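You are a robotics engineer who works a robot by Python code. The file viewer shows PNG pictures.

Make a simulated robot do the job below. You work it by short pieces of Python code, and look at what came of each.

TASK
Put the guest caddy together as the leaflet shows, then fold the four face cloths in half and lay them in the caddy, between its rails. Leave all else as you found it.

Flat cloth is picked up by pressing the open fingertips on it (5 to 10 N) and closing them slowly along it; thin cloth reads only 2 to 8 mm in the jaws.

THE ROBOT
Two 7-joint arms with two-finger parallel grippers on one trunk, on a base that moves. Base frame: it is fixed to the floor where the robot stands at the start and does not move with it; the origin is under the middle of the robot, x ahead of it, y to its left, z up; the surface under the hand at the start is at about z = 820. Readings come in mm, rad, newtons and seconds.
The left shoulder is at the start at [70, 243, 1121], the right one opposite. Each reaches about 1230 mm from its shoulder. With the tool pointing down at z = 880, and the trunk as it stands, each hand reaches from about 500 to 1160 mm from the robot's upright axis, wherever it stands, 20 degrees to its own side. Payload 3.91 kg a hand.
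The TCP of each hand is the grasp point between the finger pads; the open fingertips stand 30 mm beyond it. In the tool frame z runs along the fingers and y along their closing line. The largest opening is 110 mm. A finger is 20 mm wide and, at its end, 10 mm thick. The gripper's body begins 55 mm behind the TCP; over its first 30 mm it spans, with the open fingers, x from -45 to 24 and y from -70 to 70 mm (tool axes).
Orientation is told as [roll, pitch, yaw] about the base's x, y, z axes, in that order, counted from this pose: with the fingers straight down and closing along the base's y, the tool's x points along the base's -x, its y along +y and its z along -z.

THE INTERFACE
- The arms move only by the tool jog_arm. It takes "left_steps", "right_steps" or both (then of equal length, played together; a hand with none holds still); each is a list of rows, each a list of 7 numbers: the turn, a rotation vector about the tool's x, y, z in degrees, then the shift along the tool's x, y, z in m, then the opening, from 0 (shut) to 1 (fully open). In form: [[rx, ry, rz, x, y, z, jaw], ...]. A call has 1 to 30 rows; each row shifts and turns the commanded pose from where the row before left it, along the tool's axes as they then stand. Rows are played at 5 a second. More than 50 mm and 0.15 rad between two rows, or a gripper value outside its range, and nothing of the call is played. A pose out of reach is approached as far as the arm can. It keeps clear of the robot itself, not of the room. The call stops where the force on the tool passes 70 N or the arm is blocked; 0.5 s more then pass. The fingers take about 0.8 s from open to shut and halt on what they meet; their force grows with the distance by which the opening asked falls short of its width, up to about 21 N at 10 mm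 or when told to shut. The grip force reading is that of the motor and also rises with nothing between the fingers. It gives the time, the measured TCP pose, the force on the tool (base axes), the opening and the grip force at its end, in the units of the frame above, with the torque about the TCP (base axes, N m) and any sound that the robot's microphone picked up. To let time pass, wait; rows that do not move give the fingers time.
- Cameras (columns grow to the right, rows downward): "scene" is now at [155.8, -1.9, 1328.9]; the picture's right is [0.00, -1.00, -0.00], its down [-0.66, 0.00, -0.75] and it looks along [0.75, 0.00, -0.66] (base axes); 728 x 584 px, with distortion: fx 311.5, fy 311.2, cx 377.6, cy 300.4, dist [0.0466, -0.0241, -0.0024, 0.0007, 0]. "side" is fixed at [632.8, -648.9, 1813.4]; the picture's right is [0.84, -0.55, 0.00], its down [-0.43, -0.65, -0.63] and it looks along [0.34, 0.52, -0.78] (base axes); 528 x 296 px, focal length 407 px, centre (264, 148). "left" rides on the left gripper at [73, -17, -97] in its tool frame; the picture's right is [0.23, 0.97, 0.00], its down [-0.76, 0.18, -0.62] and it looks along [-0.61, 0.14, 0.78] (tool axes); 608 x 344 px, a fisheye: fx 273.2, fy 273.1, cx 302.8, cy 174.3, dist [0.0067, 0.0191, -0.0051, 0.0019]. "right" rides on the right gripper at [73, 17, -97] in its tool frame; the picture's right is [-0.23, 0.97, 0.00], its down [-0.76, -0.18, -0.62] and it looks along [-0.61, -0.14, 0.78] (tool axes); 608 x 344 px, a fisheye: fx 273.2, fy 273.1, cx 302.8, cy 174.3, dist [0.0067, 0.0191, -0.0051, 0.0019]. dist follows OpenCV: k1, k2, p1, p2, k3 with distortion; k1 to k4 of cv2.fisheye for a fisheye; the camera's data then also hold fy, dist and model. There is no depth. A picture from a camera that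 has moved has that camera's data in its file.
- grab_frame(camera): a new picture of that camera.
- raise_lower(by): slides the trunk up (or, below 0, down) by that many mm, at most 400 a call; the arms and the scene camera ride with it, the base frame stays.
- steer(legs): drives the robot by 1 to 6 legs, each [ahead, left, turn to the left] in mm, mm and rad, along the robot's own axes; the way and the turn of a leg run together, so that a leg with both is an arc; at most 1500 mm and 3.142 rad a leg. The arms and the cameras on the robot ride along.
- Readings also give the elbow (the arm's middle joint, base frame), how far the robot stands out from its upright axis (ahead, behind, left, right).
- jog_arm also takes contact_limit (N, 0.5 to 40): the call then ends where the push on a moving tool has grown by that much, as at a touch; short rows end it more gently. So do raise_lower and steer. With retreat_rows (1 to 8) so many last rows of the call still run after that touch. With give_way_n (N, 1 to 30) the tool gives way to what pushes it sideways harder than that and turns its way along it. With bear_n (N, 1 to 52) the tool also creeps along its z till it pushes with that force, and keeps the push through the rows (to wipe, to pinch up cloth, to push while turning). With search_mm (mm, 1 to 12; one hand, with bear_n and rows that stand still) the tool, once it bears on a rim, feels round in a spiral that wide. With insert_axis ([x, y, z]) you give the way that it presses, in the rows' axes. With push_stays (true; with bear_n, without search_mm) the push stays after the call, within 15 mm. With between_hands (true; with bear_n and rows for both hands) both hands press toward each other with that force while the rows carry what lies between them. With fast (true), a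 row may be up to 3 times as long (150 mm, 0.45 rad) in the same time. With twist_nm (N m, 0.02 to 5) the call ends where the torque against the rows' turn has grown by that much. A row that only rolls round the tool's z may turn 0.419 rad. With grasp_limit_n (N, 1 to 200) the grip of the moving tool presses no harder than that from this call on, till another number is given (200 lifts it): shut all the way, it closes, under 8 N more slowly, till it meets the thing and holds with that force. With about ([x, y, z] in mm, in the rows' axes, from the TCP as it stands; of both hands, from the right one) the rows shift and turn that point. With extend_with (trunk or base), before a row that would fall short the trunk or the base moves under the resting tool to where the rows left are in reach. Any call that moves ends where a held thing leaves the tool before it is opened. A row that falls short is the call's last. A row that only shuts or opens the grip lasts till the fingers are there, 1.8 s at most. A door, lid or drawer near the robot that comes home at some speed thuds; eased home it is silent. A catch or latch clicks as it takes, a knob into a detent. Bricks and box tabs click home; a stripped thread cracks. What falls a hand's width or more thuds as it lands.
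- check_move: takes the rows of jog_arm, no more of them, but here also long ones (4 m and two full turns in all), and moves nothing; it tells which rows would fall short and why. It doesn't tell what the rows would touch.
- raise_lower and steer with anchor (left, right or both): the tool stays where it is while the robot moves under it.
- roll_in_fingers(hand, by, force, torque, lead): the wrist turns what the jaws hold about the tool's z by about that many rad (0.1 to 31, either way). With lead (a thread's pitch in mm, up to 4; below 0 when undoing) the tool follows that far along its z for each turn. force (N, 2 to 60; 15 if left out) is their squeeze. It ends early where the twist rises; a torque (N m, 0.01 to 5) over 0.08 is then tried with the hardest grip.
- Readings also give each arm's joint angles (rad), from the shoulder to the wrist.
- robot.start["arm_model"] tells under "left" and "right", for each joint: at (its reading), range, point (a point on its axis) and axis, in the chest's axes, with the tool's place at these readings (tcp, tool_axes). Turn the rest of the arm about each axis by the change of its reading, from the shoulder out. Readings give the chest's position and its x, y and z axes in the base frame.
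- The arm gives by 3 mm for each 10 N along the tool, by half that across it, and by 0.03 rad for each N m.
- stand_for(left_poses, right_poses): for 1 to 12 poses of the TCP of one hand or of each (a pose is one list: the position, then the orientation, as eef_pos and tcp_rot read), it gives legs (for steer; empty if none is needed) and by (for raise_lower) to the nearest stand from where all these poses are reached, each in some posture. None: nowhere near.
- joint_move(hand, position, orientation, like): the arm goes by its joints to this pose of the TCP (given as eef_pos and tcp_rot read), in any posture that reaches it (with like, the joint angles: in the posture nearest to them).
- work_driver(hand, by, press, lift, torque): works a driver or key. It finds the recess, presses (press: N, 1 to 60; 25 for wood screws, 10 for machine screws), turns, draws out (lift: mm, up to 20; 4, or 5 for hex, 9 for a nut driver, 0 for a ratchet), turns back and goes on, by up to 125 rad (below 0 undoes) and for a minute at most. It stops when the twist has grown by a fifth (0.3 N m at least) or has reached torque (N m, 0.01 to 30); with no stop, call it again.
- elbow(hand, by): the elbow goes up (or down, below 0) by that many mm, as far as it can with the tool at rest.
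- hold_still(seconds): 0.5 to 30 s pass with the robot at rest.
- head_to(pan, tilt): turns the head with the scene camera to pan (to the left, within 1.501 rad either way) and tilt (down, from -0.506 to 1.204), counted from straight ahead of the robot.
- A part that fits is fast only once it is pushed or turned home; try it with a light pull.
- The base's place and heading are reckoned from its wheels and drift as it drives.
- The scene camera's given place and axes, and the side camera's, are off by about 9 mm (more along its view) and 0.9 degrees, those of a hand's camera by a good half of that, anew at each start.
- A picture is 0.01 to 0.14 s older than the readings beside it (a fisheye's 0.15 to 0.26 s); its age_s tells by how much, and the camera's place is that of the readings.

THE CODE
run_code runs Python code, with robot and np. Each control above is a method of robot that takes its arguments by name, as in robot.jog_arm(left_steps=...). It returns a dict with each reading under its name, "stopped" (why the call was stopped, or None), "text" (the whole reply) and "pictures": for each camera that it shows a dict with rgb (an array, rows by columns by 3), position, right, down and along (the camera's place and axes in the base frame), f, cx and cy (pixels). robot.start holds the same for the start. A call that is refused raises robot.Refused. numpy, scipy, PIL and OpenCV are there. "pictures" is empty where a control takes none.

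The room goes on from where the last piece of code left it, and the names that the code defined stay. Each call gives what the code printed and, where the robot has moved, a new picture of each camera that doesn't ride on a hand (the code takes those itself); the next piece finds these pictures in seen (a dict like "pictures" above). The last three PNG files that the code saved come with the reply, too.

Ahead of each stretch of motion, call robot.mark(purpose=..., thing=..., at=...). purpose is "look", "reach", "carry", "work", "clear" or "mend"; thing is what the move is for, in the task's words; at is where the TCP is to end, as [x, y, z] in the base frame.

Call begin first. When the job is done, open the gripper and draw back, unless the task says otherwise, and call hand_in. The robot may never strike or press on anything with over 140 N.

Request:
begin()

```text
The code runs in /workdir/runs/start0.
t: 0.0
left_eef_pos: [789.8, 184.2, 1107.6]
left_tcp_rot: [0.002, 0.002, 0.0]
left_contact_force: [0.0, 0.0, 0.0]
left_ft_torque: [0.0, 0.0, 0.0]
left_finger_gap: 110.1
left_gripper_force: 0.1
left_joint angles: [1.824, 0.742, -1.569, 1.723, -1.365, 1.709, -2.147]
left_elbow: [480.0, 580.0, 1227.0]
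right_eef_pos: [618.0, -379.1, 1076.5]
right_tcp_rot: [0.002, 0.002, -0.002]
right_contact_force: [0.0, 0.0, 0.0]
right_ft_torque: [0.0, 0.0, 0.0]
right_finger_gap: 110.1
right_gripper_force: 0.2
right_joint angles: [1.936, 1.232, -1.672, 2.119, -1.346, 1.71, -2.243]
right_elbow: [272.0, -740.0, 1193.0]
trunk travel left (down, up): [-566.0, 374.0]
robot x, y, heading: [-3.4, -0.8, 0.001]
stands out: [850.0, 270.0, 660.0, 830.0]
chest position: [9.9, -1.6, 1119.8]
chest axes: [[1.0, 0.0001, -0.0088], [-0.0001, 1.0, 0.0015], [0.0088, -0.0015, 1.0]]
head pan, tilt: [0.0, 0.714]
at 0 s; pictures: scene, side
```

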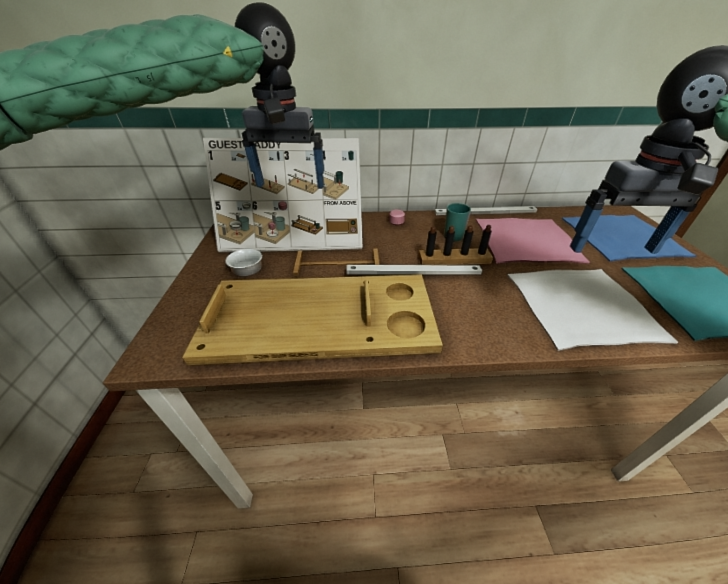

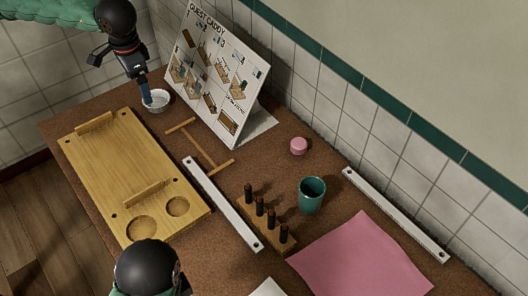

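```python
from PIL import Image
import cv2, json
print(robot.start.keys())
print({k:(v if k not in ('pictures','text') else None) for k,v in robot.start.items()})
def save(p,name,crop=None,s=1):
    im=Image.fromarray(p['rgb'] if isinstance(p,dict) else p)
    if crop: im=im.crop(crop)
    if s!=1: im=im.resize((int(im.width*s),int(im.height*s)),Image.LANCZOS)
    im.save(name)
def grab(c):
    r=robot.grab_frame(camera=c)
    return r['pictures'][c]
P={c:grab(c) for c in ['scene','side','left','right']}
for c in P: print(c,{k:v for k,v in P[c].items() if k!='rgb'})
save(P['scene'],'a.png',(190,120,380,270),6)
save(P['left'],'l.png',None,2)
save(P['right'],'r.png',None,2)
```

```text
dict_keys(['stopped', 'text', 't', 'left_eef_pos', 'left_tcp_rot', 'left_contact_force', 'left_ft_torque', 'left_finger_gap', 'left_gripper_force', 'left_joint angles', 'left_elbow', 'right_eef_pos', 'right_tcp_rot', 'right_contact_force', 'right_ft_torque', 'right_finger_gap', 'right_gripper_force', 'right_joint angles', 'right_elbow', 'trunk travel left (down, up)', 'robot x, y, heading', 'stands out', 'chest position', 'chest axes', 'head pan, tilt', 'pictures', 'arm_model'])
{'stopped': None, 'text': None, 't': 0.0, 'left_eef_pos': [789.8, 184.2, 1107.6], 'left_tcp_rot': [0.002, 0.002, 0.0], 'left_contact_force': [0.0, 0.0, 0.0], 'left_ft_torque': [0.0, 0.0, 0.0], 'left_finger_gap': 110.1, 'left_gripper_force': 0.1, 'left_joint angles': [1.824, 0.742, -1.569, 1.723, -1.365, 1.709, -2.147], 'left_elbow': [480.0, 580.0, 1227.0], 'right_eef_pos': [618.0, -379.1, 1076.5], 'right_tcp_rot': [0.002, 0.002, -0.002], 'right_contact_force': [0.0, 0.0, 0.0], 'right_ft_torque': [0.0, 0.0, 0.0], 'right_finger_gap': 110.1, 'right_gripper_force': 0.2, 'right_joint angles': [1.936, 1.232, -1.672, 2.119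, -1.346, 1.71, -2.243], 'right_elbow': [272.0, -740.0, 1193.0], 'trunk travel left (down, up)': [-566.0, 374.0], 'robot x, y, heading': [-3.4, -0.8, 0.001], 'stands out': [850.0, 270.0, 660.0, 830.0], 'chest position': [9.9, -1.6, 1119.8], 'chest axes': [[1.0, 0.0001, -0.0088], [-0.0001, 1.0, 0.0015], [0.0088, -0.0015, 1.0]], 'head pan, tilt': [0.0, 0.714], 'pictures': None, 'arm_model': {'left': {'at': [1.82457, 0.74089, -1.56957, 1.72281, -1.36432, 1.70833, -2.14641], 'range': [[-1.15192, 2.96706], [-0.40143, 2.56563], [-2.56563, 2.56563], [0.03491, 2.51327], [-2.86234, 2.86234], [-2.00713, 2.00713], [-3.00197, 3.00197]], 'point': [[60.1, 157.5, 1.0], [60.1, 244.1, 0.9], [175.7, 353.7, 31.9], [469.6, 581.9, 110.6], [585.1, 469.8, 142.0], [767.0, 187.6, 191.8], [767.9, 187.5, 136.8]], 'axis': [[0.0, -1.0, 0.0015], [-0.2597, 0.0014, 0.9657], [-0.7125, -0.6752, -0.1906], [0.2604, -0.0023, -0.9655], [-0.5361, 0.8313, -0.1466], [0.8393, 0.5435, 0.0128], [-0.016, 0.0011, 0.9999]], 'slides': [False, False, False, False, False, False, False], 'tcp': [770.1, 187.4, 1.8], 'tool_axes': [[-0.9999, 0.001, -0.016], [0.001, 1.0, -0.001], [0.016, -0.0011, -0.9999]]}, 'right': {'at': [1.93487, 1.23238, -1.67185, 2.11935, -1.34547, 1.71042, -2.24292], 'range': [[-1.15192, 2.96706], [-0.40143, 2.56563], [-2.56563, 2.56563], [0.03491, 2.51327], [-2.86234, 2.86234], [-2.00713, 2.00713], [-3.00197, 3.00197]], 'point': [[60.1, -154.2, 1.5], [60.1, -240.9, 1.6], [110.2, -393.9, 21.5], [261.1, -738.6, 77.0], [386.9, -638.5, 109.2], [596.0, -375.7, 159.2], [596.8, -375.8, 104.2]], 'axis': [[0.0, -1.0, 0.0015], [0.3644, -0.0014, -0.9313], [0.3092, -0.9431, 0.1224], [-0.2738, 0.0349, 0.9611], [0.6159, 0.7739, 0.1473], [-0.7812, 0.6241, -0.0128], [0.0151, -0.0016, -0.9999]], 'slides': [False, False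, False, False, False, False, False], 'tcp': [598.8, -376.0, -30.8], 'tool_axes': [[-0.9999, 0.0018, -0.0151], [0.0018, 1.0, -0.0015], [0.0151, -0.0016, -0.9999]]}}}
scene {'position': array([ 155.8,   -1.9, 1328.9]), 'right': array([ 9.0e-04, -1.0e+00, -1.5e-03]), 'down': array([-6.609e-01,  5.000e-04, -7.505e-01]), 'along': array([ 0.7505,  0.0017, -0.6609]), 'f': 311.5, 'cx': 377.6, 'cy': 300.4, 'fy': 311.2, 'dist': array([ 0.0466, -0.0241, -0.0024,  0.0007,  0.    ]), 'model': 'radial', 'age_s': 0.05}
side {'position': array([ 632.8, -648.9, 1813.4]), 'right': array([ 0.8384, -0.545 ,  0.    ]), 'down': array([-0.4251, -0.654 , -0.6258]), 'along': array([ 0.3411,  0.5247, -0.78  ]), 'f': 406.6, 'cx': 264.0, 'cy': 148.0, 'age_s': 0.073}
left {'position': array([ 717.1,  167.6, 1204. ]), 'right': array([-0.2245,  0.9744,  0.0021]), 'down': array([0.7634, 0.1746, 0.6218]), 'along': array([ 0.6056,  0.1412, -0.7831]), 'f': 273.2, 'cx': 302.8, 'cy': 174.3, 'fy': 273.1, 'dist': array([ 0.0067,  0.0191, -0.0051,  0.0019]), 'model': 'fisheye', 'age_s': 0.197}
right {'position': array([ 544.8, -363.7, 1173.6]), 'right': array([0.2308, 0.9731, 0.    ]), 'down': array([ 0.7628, -0.1809,  0.6208]), 'along': array([ 0.604 , -0.1432, -0.784 ]), 'f': 273.2, 'cx': 302.8, 'cy': 174.3, 'fy': 273.1, 'dist': array([ 0.0067,  0.0191, -0.0051,  0.0019]), 'model': 'fisheye', 'age_s': 0.181}
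at 0 s; pictures: a.png, l.png, r.png
```

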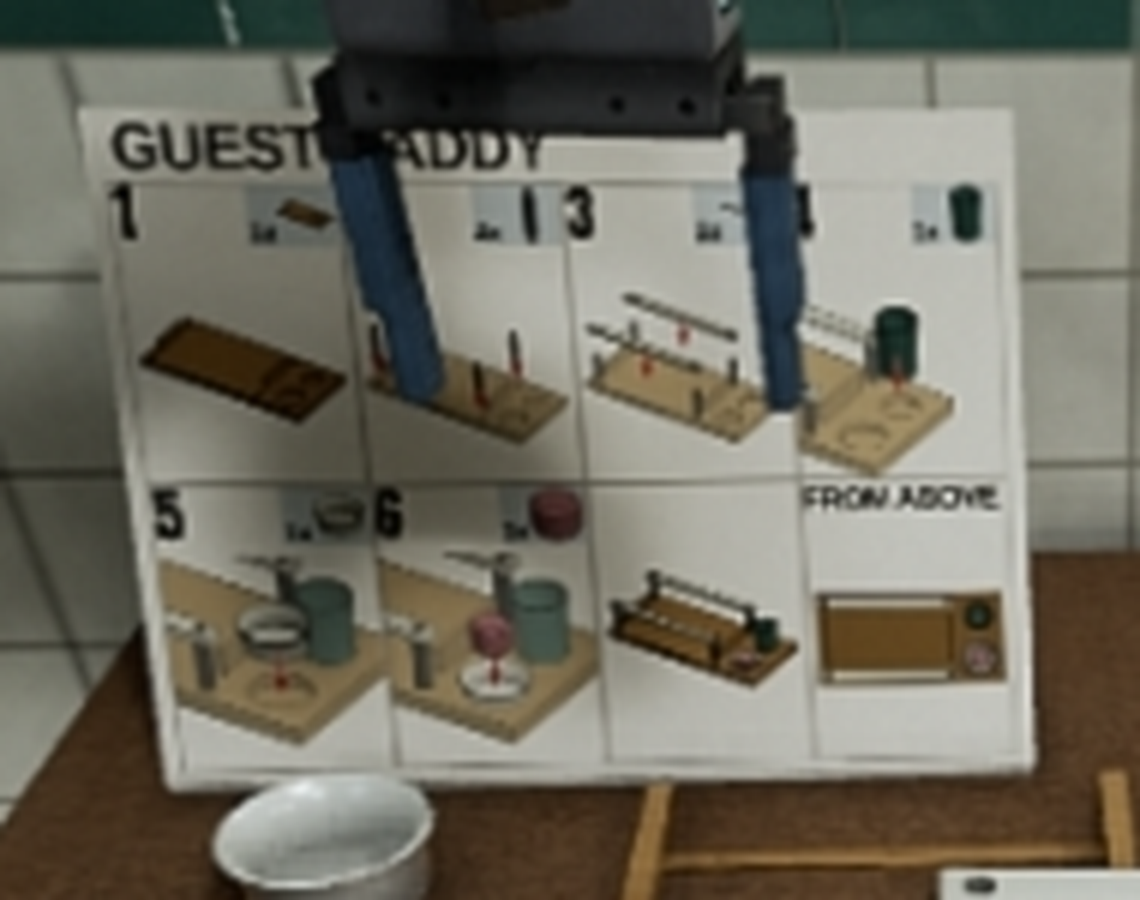

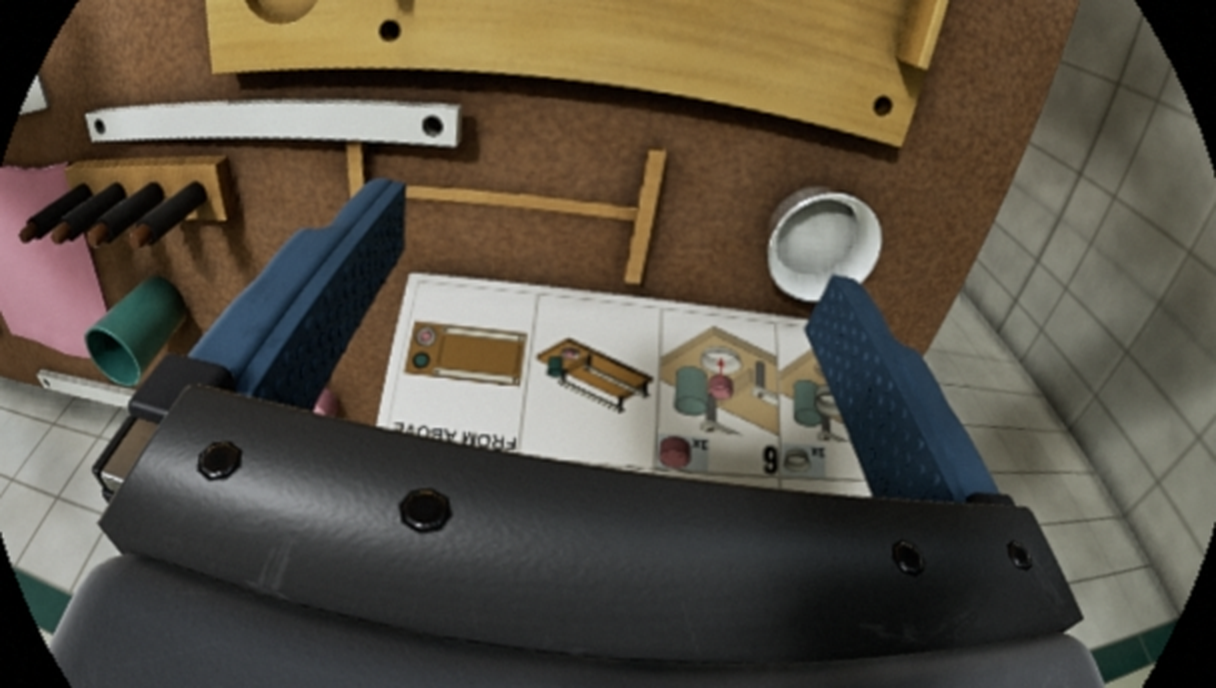

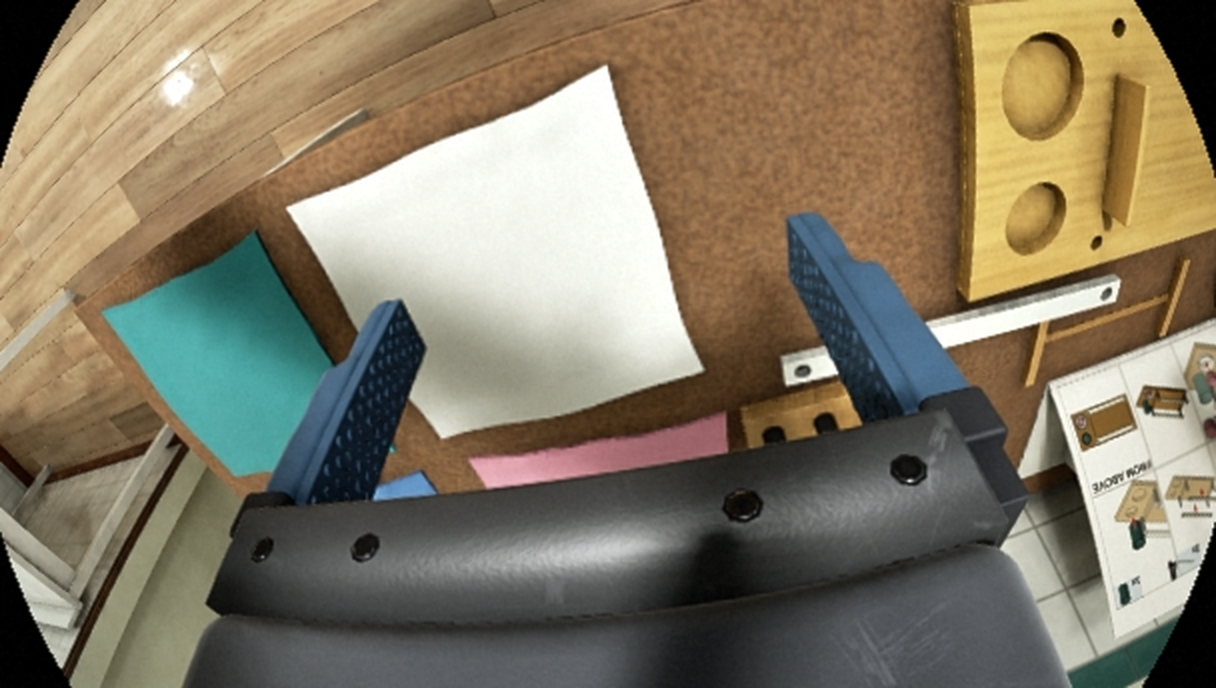

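```python
save(P['scene'],'a.png',(170,230,460,375),5)
save(P['scene'],'b.png',(380,185,728,360),4)
save(P['side'],'c.png',None,3)
```

```text
at 0 s; pictures: a.png, b.png, c.png
```

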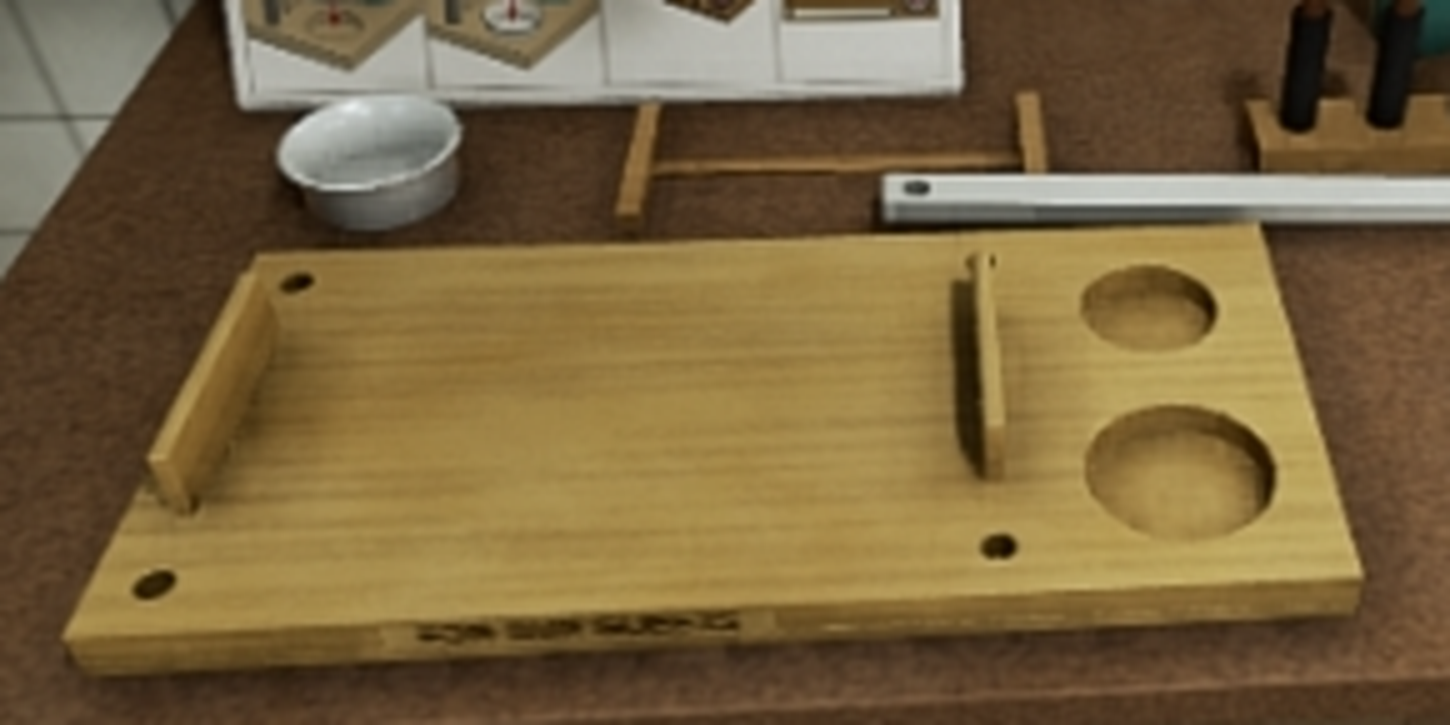

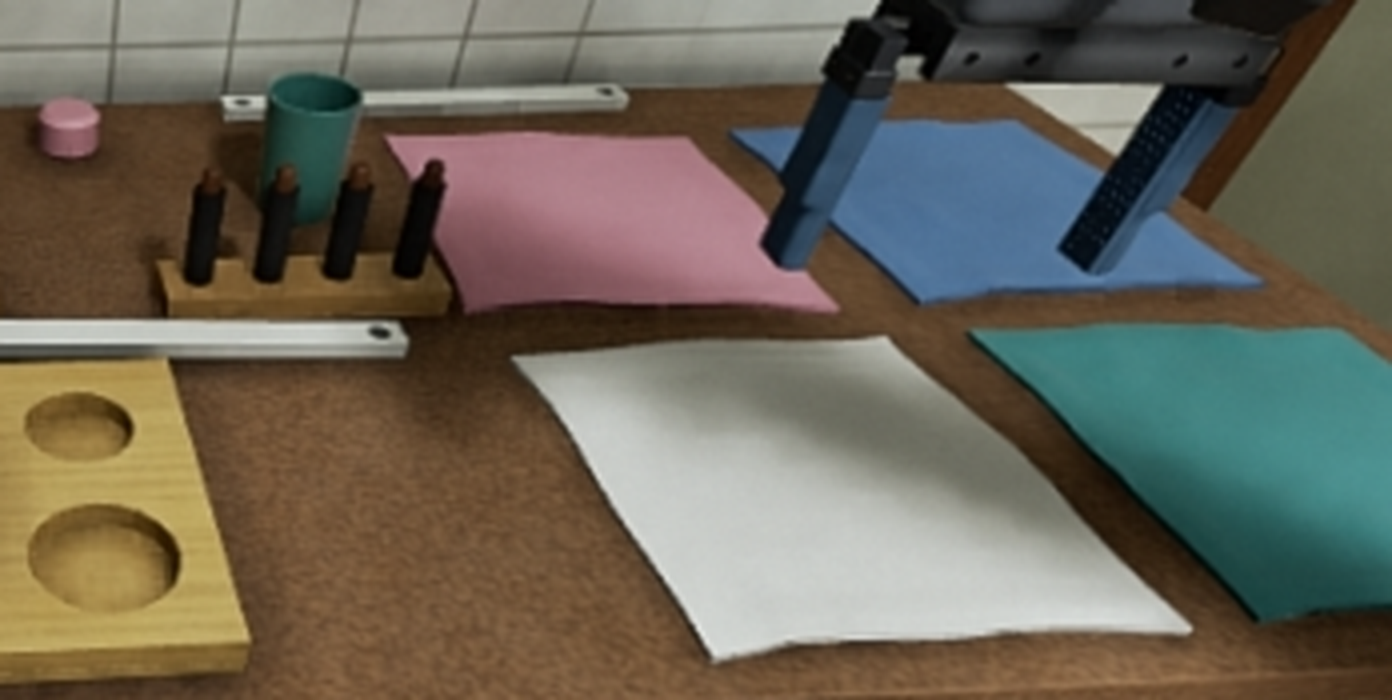

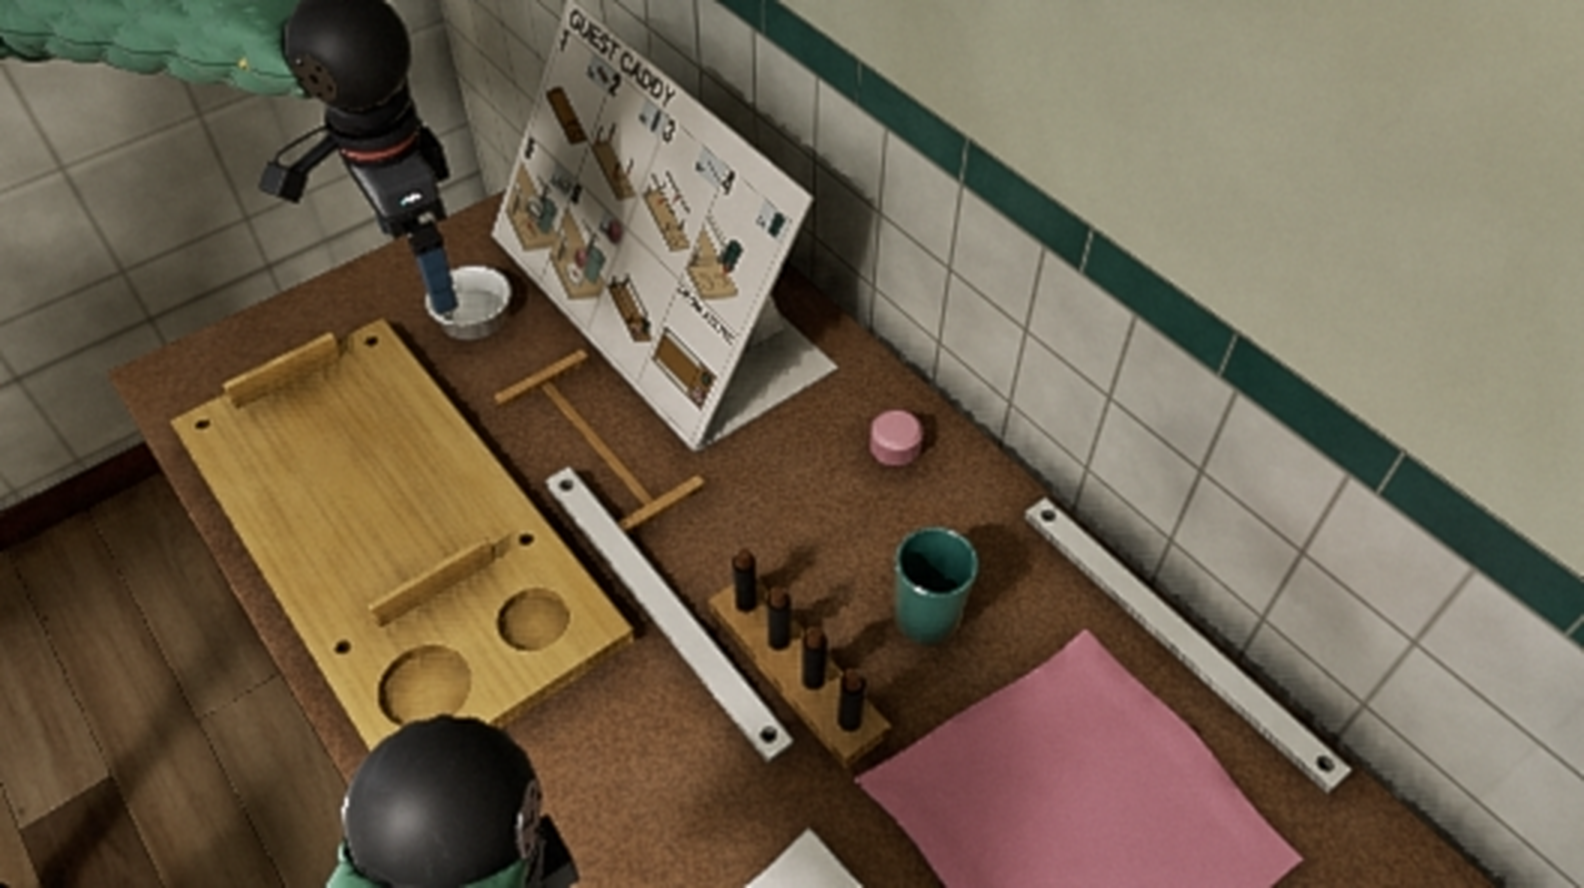

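```python
from scipy.spatial.transform import Rotation as Rot
from scipy.optimize import least_squares
def camR(p): return np.array([p['right'],p['down'],p['along']],float)  # world->cam rows
def K(p): return np.array([[p['f'],0,p['cx']],[0,p.get('fy',p['f']),p['cy']],[0,0,1.]])
def ray_c(p,uv):
    uv=np.array(uv,float).reshape(-1,1,2)
    m=p.get('model')
    if m=='fisheye':
        x=(uv[:,0,0]-p['cx'])/p['f']; y=(uv[:,0,1]-p['cy'])/p['fy']
        td=np.hypot(x,y); th=td.copy(); k=p['dist']
        for _ in range(20):
            t2=th*th
            f=th*(1+k[0]*t2+k[1]*t2**2+k[2]*t2**3+k[3]*t2**4)-td
            df=1+3*k[0]*t2+5*k[1]*t2**2+7*k[2]*t2**3+9*k[3]*t2**4
            th-=f/df
        s=np.sin(th)/np.maximum(td,1e-9)
        return np.stack([x*s,y*s,np.cos(th)],1)
    d=np.array(p['dist']) if m=='radial' else np.zeros(5)
    n=cv2.undistortPointsIter(uv,K(p),d,None,None,(3,50,1e-9)).reshape(-1,2)
    v=np.c_[n,np.ones(len(n))]
    return v/np.linalg.norm(v,axis=1,keepdims=True)
def ray(p,uv): return ray_c(p,uv)@camR(p)
def proj_c(p,c):
    c=np.atleast_2d(c); m=p.get('model')
    if m=='fisheye':
        r=np.hypot(c[:,0],c[:,1]); th=np.arctan2(r,c[:,2]); k=p['dist']; t2=th*th
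        td=th*(1+k[0]*t2+k[1]*t2**2+k[2]*t2**3+k[3]*t2**4)
        s=td/np.maximum(r,1e-9)
        return np.stack([p['cx']+p['f']*c[:,0]*s,p['cy']+p['fy']*c[:,1]*s],1)
    x=c[:,0]/c[:,2]; y=c[:,1]/c[:,2]
    if m=='radial':
        k1,k2,p1,p2,k3=p['dist']; r2=x*x+y*y; g=1+k1*r2+k2*r2**2+k3*r2**3
        x,y=x*g+2*p1*x*y+p2*(r2+2*x*x), y*g+p1*(r2+2*y*y)+2*p2*x*y
    return np.stack([p['cx']+p['f']*x,p['cy']+p.get('fy',p['f'])*y],1)
def proj(p,X): return proj_c(p,(np.atleast_2d(np.array(X,float))-p['position'])@camR(p).T)
def onz(p,uv,z):
    d=ray(p,uv); o=np.array(p['position'],float)
    return o+d*((z-o[2])/d[:,2])[:,None]
def tri(obs):
    A=np.zeros((3,3));b=np.zeros(3)
    for p,uv in obs:
        d=ray(p,uv)[0]; M=np.eye(3)-np.outer(d,d); A+=M; b+=M@p['position']
    X=np.linalg.solve(A,b)
    return X,[np.round(proj(p,X)[0]-uv,1) for p,uv in obs]
np.set_printoptions(precision=2,suppress=True,linewidth=160)
def ortho(p,x0,x1,y0,y1,z,s=2):
    # picture top = +x, left=+y
    xs=np.arange(x1,x0,-1/s); ys=np.arange(y1,y0,-1/s)
    X,Y=np.meshgrid(xs,ys,indexing='ij')
    uv=proj(p,np.c_[X.ravel(),Y.ravel(),np.full(X.size,z)]).astype(np.float32)
    return cv2.remap(p['rgb'],uv[:,0].reshape(X.shape),uv[:,1].reshape(X.shape),cv2.INTER_CUBIC)
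def grid(im,x0,x1,y0,y1,s,step=50):
    im=im.copy()
    for x in np.arange(np.ceil(x0/step)*step,x1,step):
        r=int(round((x1-x)*s)); cv2.line(im,(0,r),(12,r),(255,255,0),1); cv2.putText(im,str(int(x)),(14,r+4),0,0.4,(255,255,0),1)
        for y in np.arange(np.ceil(y0/step)*step,y1,step):
            c=int(round((y1-y)*s)); cv2.drawMarker(im,(c,r),(0,255,255),cv2.MARKER_CROSS,5,1)
    for y in np.arange(np.ceil(y0/step)*step,y1,step):
        c=int(round((y1-y)*s)); cv2.line(im,(c,0),(c,12),(255,255,0),1); cv2.putText(im,str(int(y)),(c-12,24),0,0.4,(255,255,0),1)
    return im
def og(p,name,x0,x1,y0,y1,z,s=2,step=50): Image.fromarray(grid(ortho(p,x0,x1,y0,y1,z,s),x0,x1,y0,y1,s,step)).save(name)
og(P['scene'],'a.png',480,1300,-1000,500,820,1)
og(P['side'],'b.png',480,1300,-1000,500,820,1)
og(P['right'],'c.png',480,1300,-1000,500,820,1)
```

```text
at 0 s; pictures: a.png, b.png, c.png
```

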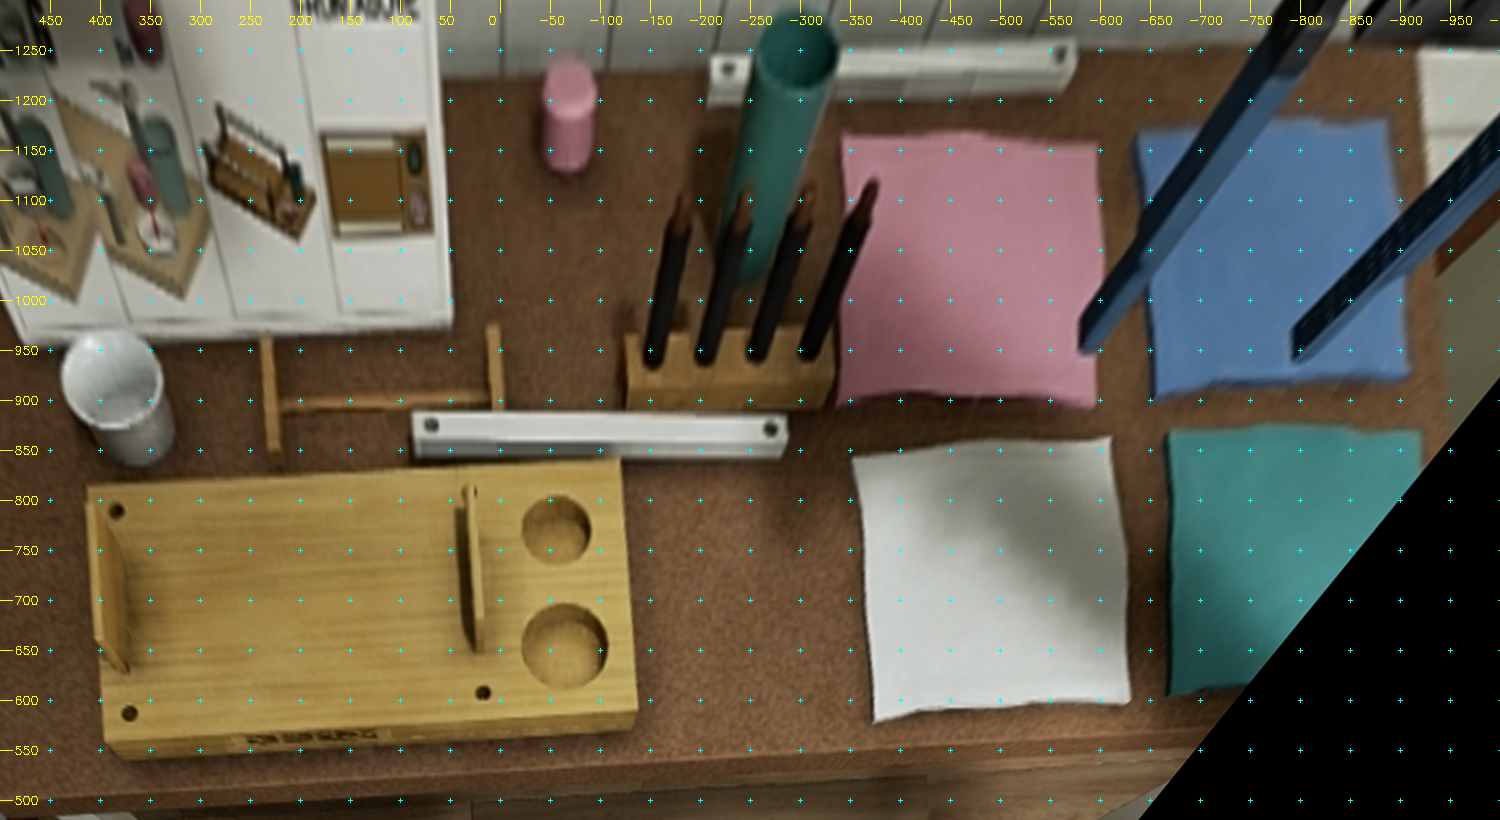

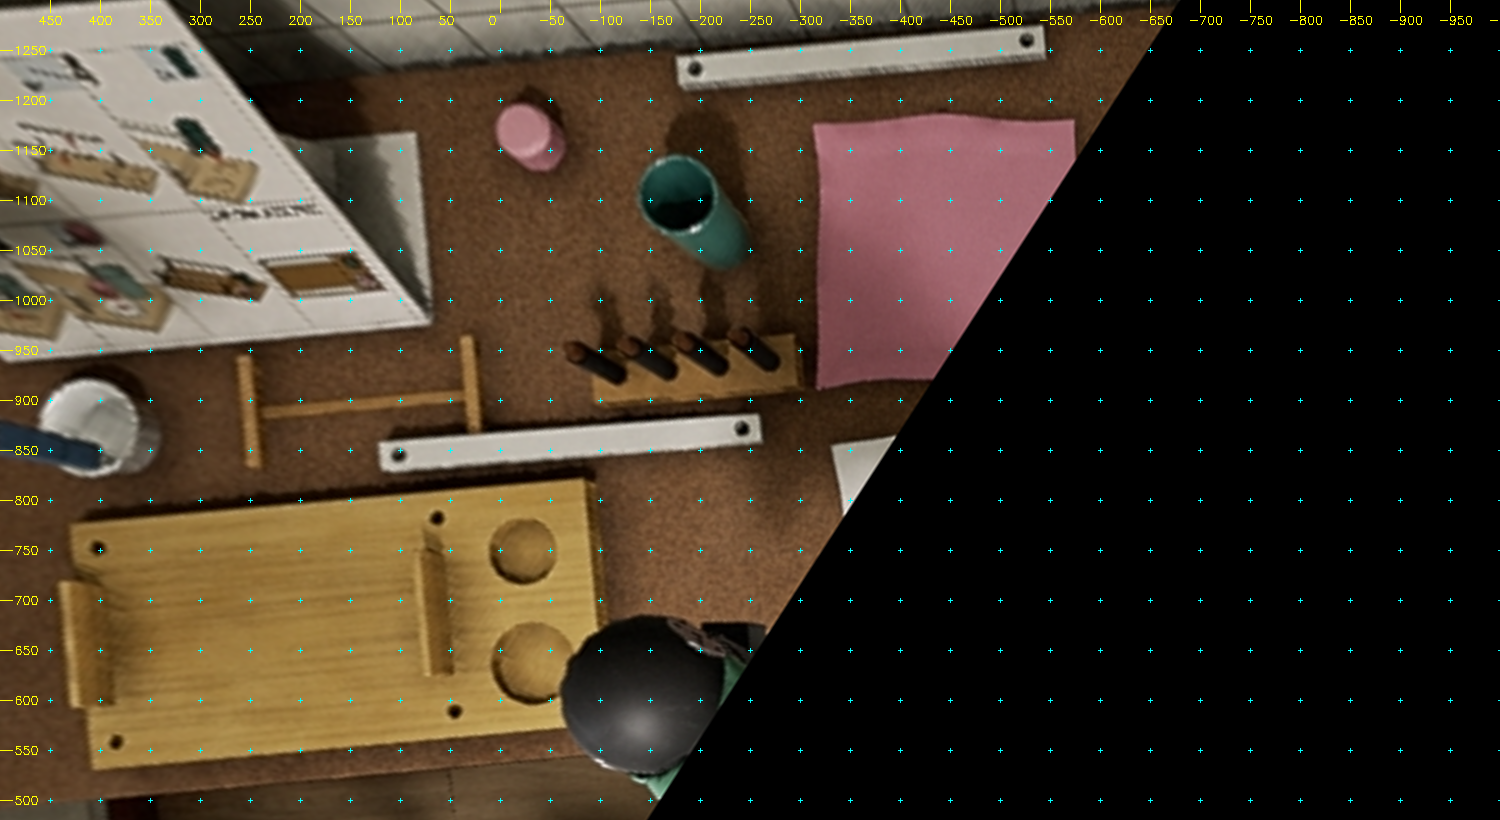

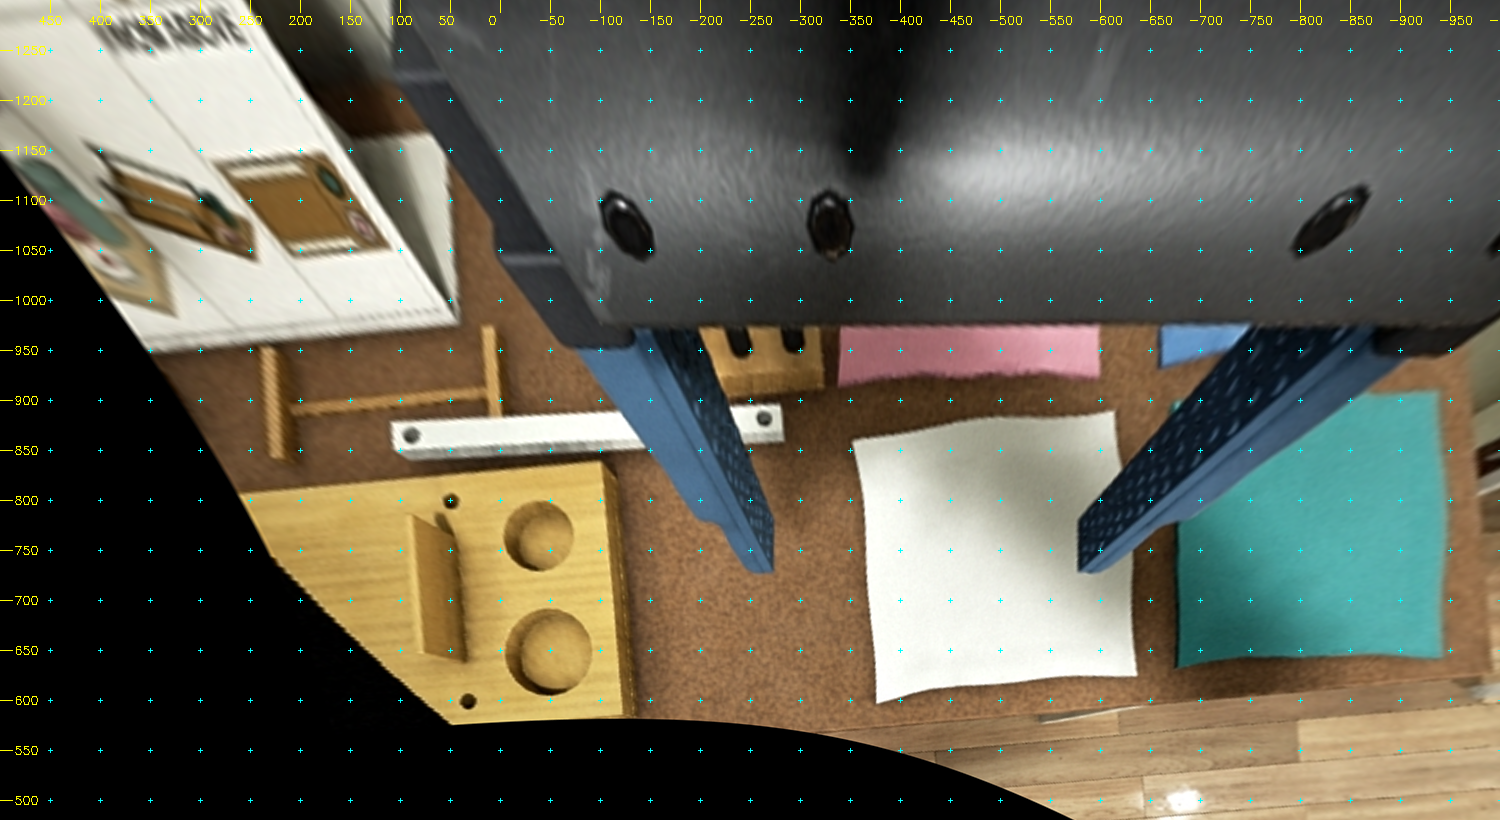

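```python
def zoom(p,name,box,s=6,step=10,pts=None,gain=1.0):
    rgb=p['rgb'] if isinstance(p,dict) else p
    x0,y0,x1,y1=box
    # output pixel (c,r) <-> source (x0+c/s, y0+r/s)
    M=np.array([[1/s,0,x0],[0,1/s,y0]],float)
    im=cv2.warpAffine(rgb,M,(int((x1-x0)*s),int((y1-y0)*s)),flags=cv2.INTER_CUBIC|cv2.WARP_INVERSE_MAP)
    if gain!=1: im=np.clip(255*(im/255.)**(1/gain),0,255).astype(np.uint8)
    im=np.ascontiguousarray(im)
    if step:
      for x in range(int(np.ceil(x0/step)*step),int(x1),step):
        c=int((x-x0)*s); cv2.line(im,(c,0),(c,6),(255,255,0),1); cv2.putText(im,str(x),(c-12,18),0,0.38,(255,255,0),1)
      for y in range(int(np.ceil(y0/step)*step),int(y1),step):
        r=int((y-y0)*s); cv2.line(im,(0,r),(6,r),(255,255,0),1); cv2.putText(im,str(y),(8,r+4),0,0.38,(255,255,0),1)
    if pts is not None:
        for q in np.atleast_2d(pts):
            cv2.drawMarker(im,(int(round((q[0]-x0)*s)),int(round((q[1]-y0)*s))),(255,0,0),cv2.MARKER_CROSS,9,1)
    if name: Image.fromarray(im).save(name)
    return im
def blob(p,uv,r=6,dark=True):
    g=p['rgb'].astype(float).mean(2); u,v=uv
    for _ in range(3):
        x0=int(round(u))-r;y0=int(round(v))-r
        w=g[y0:y0+2*r+1,x0:x0+2*r+1]
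        yy,xx=np.mgrid[y0:y0+2*r+1,x0:x0+2*r+1]
        msk=np.hypot(xx-u,yy-v)<=r
        bg=np.percentile(w[msk],75); lo=w[msk].min()
        ww=np.clip((bg-w)/(bg-lo),0,1); ww=np.clip((ww-0.3)/0.3,0,1)*msk
        u=(ww*xx).sum()/ww.sum(); v=(ww*yy).sum()/ww.sum()
    return np.array([u,v])
P0=P
zoom(P['left'],'a.png',(0,0,304,220),5)
zoom(P['left'],'b.png',(304,0,608,220),5)
zoom(P['right'],'c.png',(340,0,608,240),5)
```

```text
at 0 s; pictures: a.png, b.png, c.png
```

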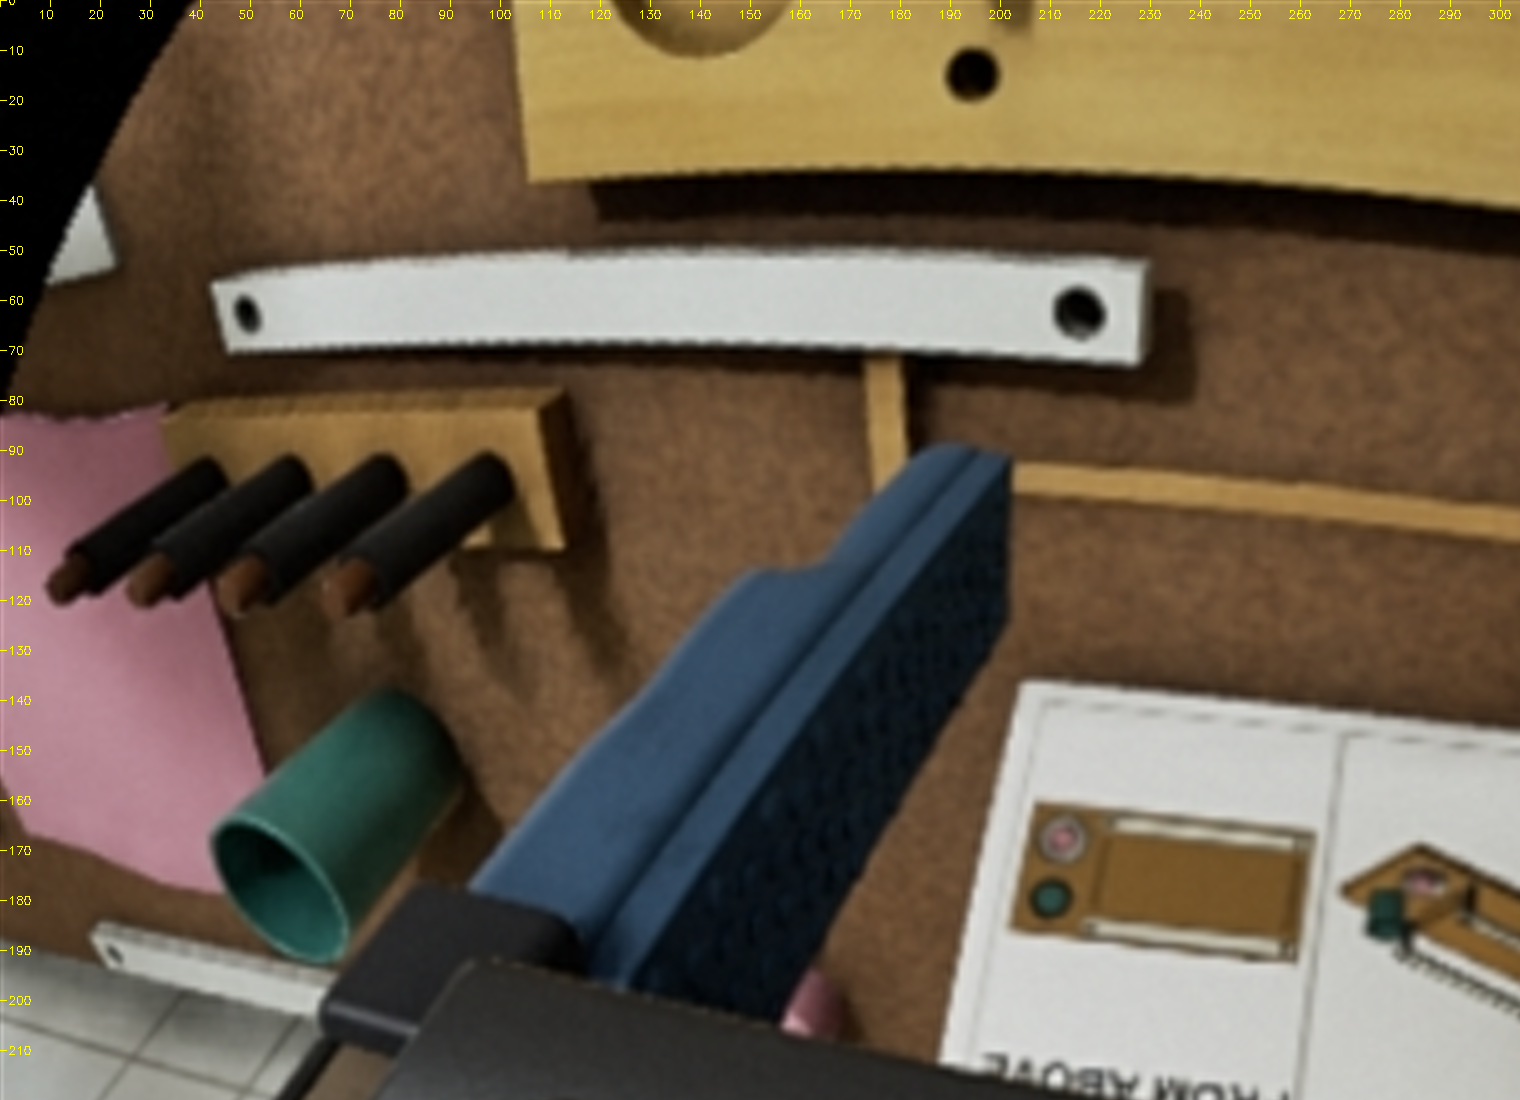

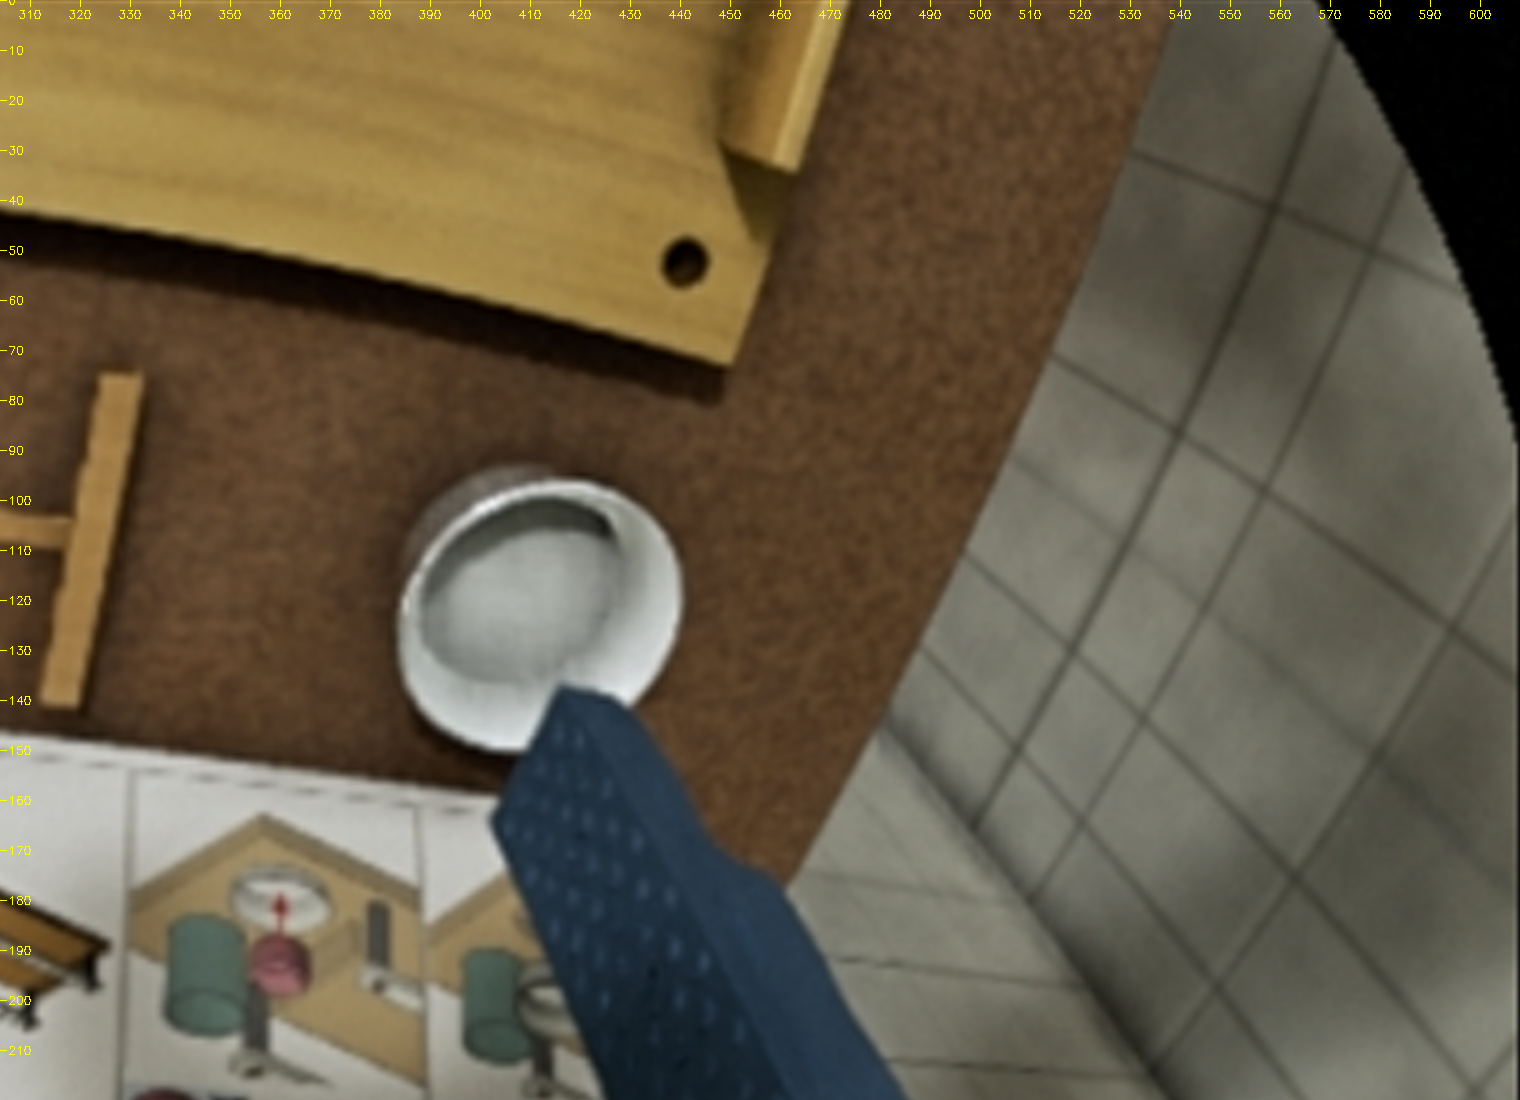

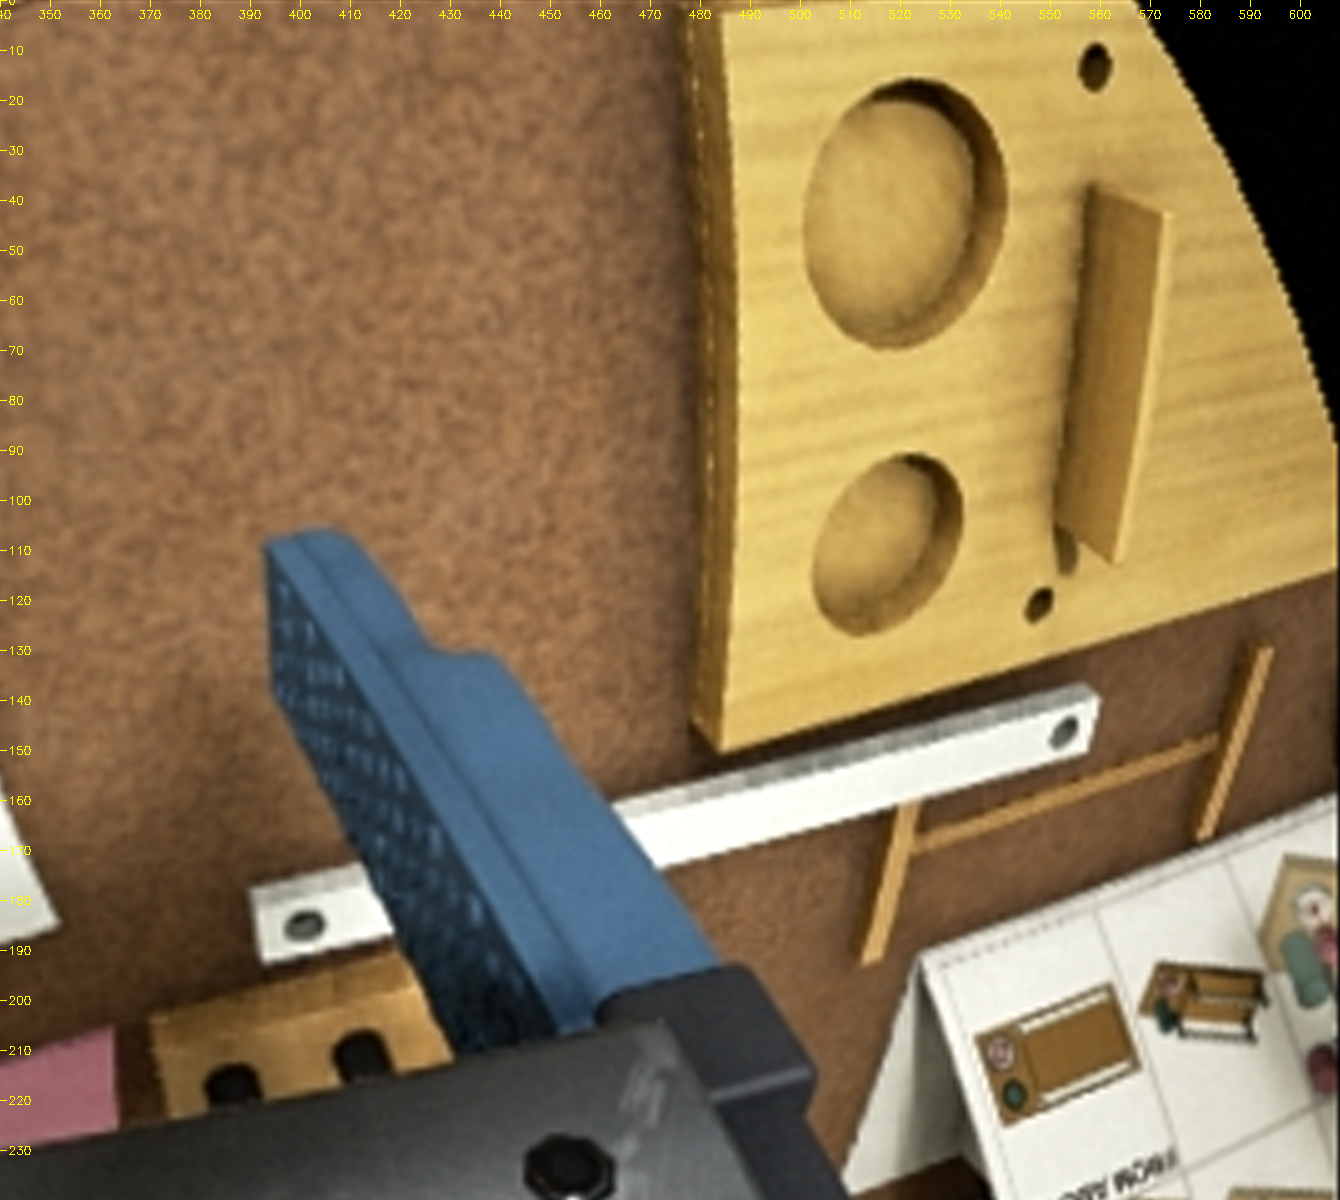

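```python
zoom(P['scene'],'a.png',(380,190,580,300),8,gain=1.3)
zoom(P['side'],'b.png',(220,120,470,296),6,gain=1.3)
zoom(P['side'],'c.png',(30,70,260,260),6,gain=1.3)
```

```text
at 0 s; pictures: a.png, b.png, c.png
```

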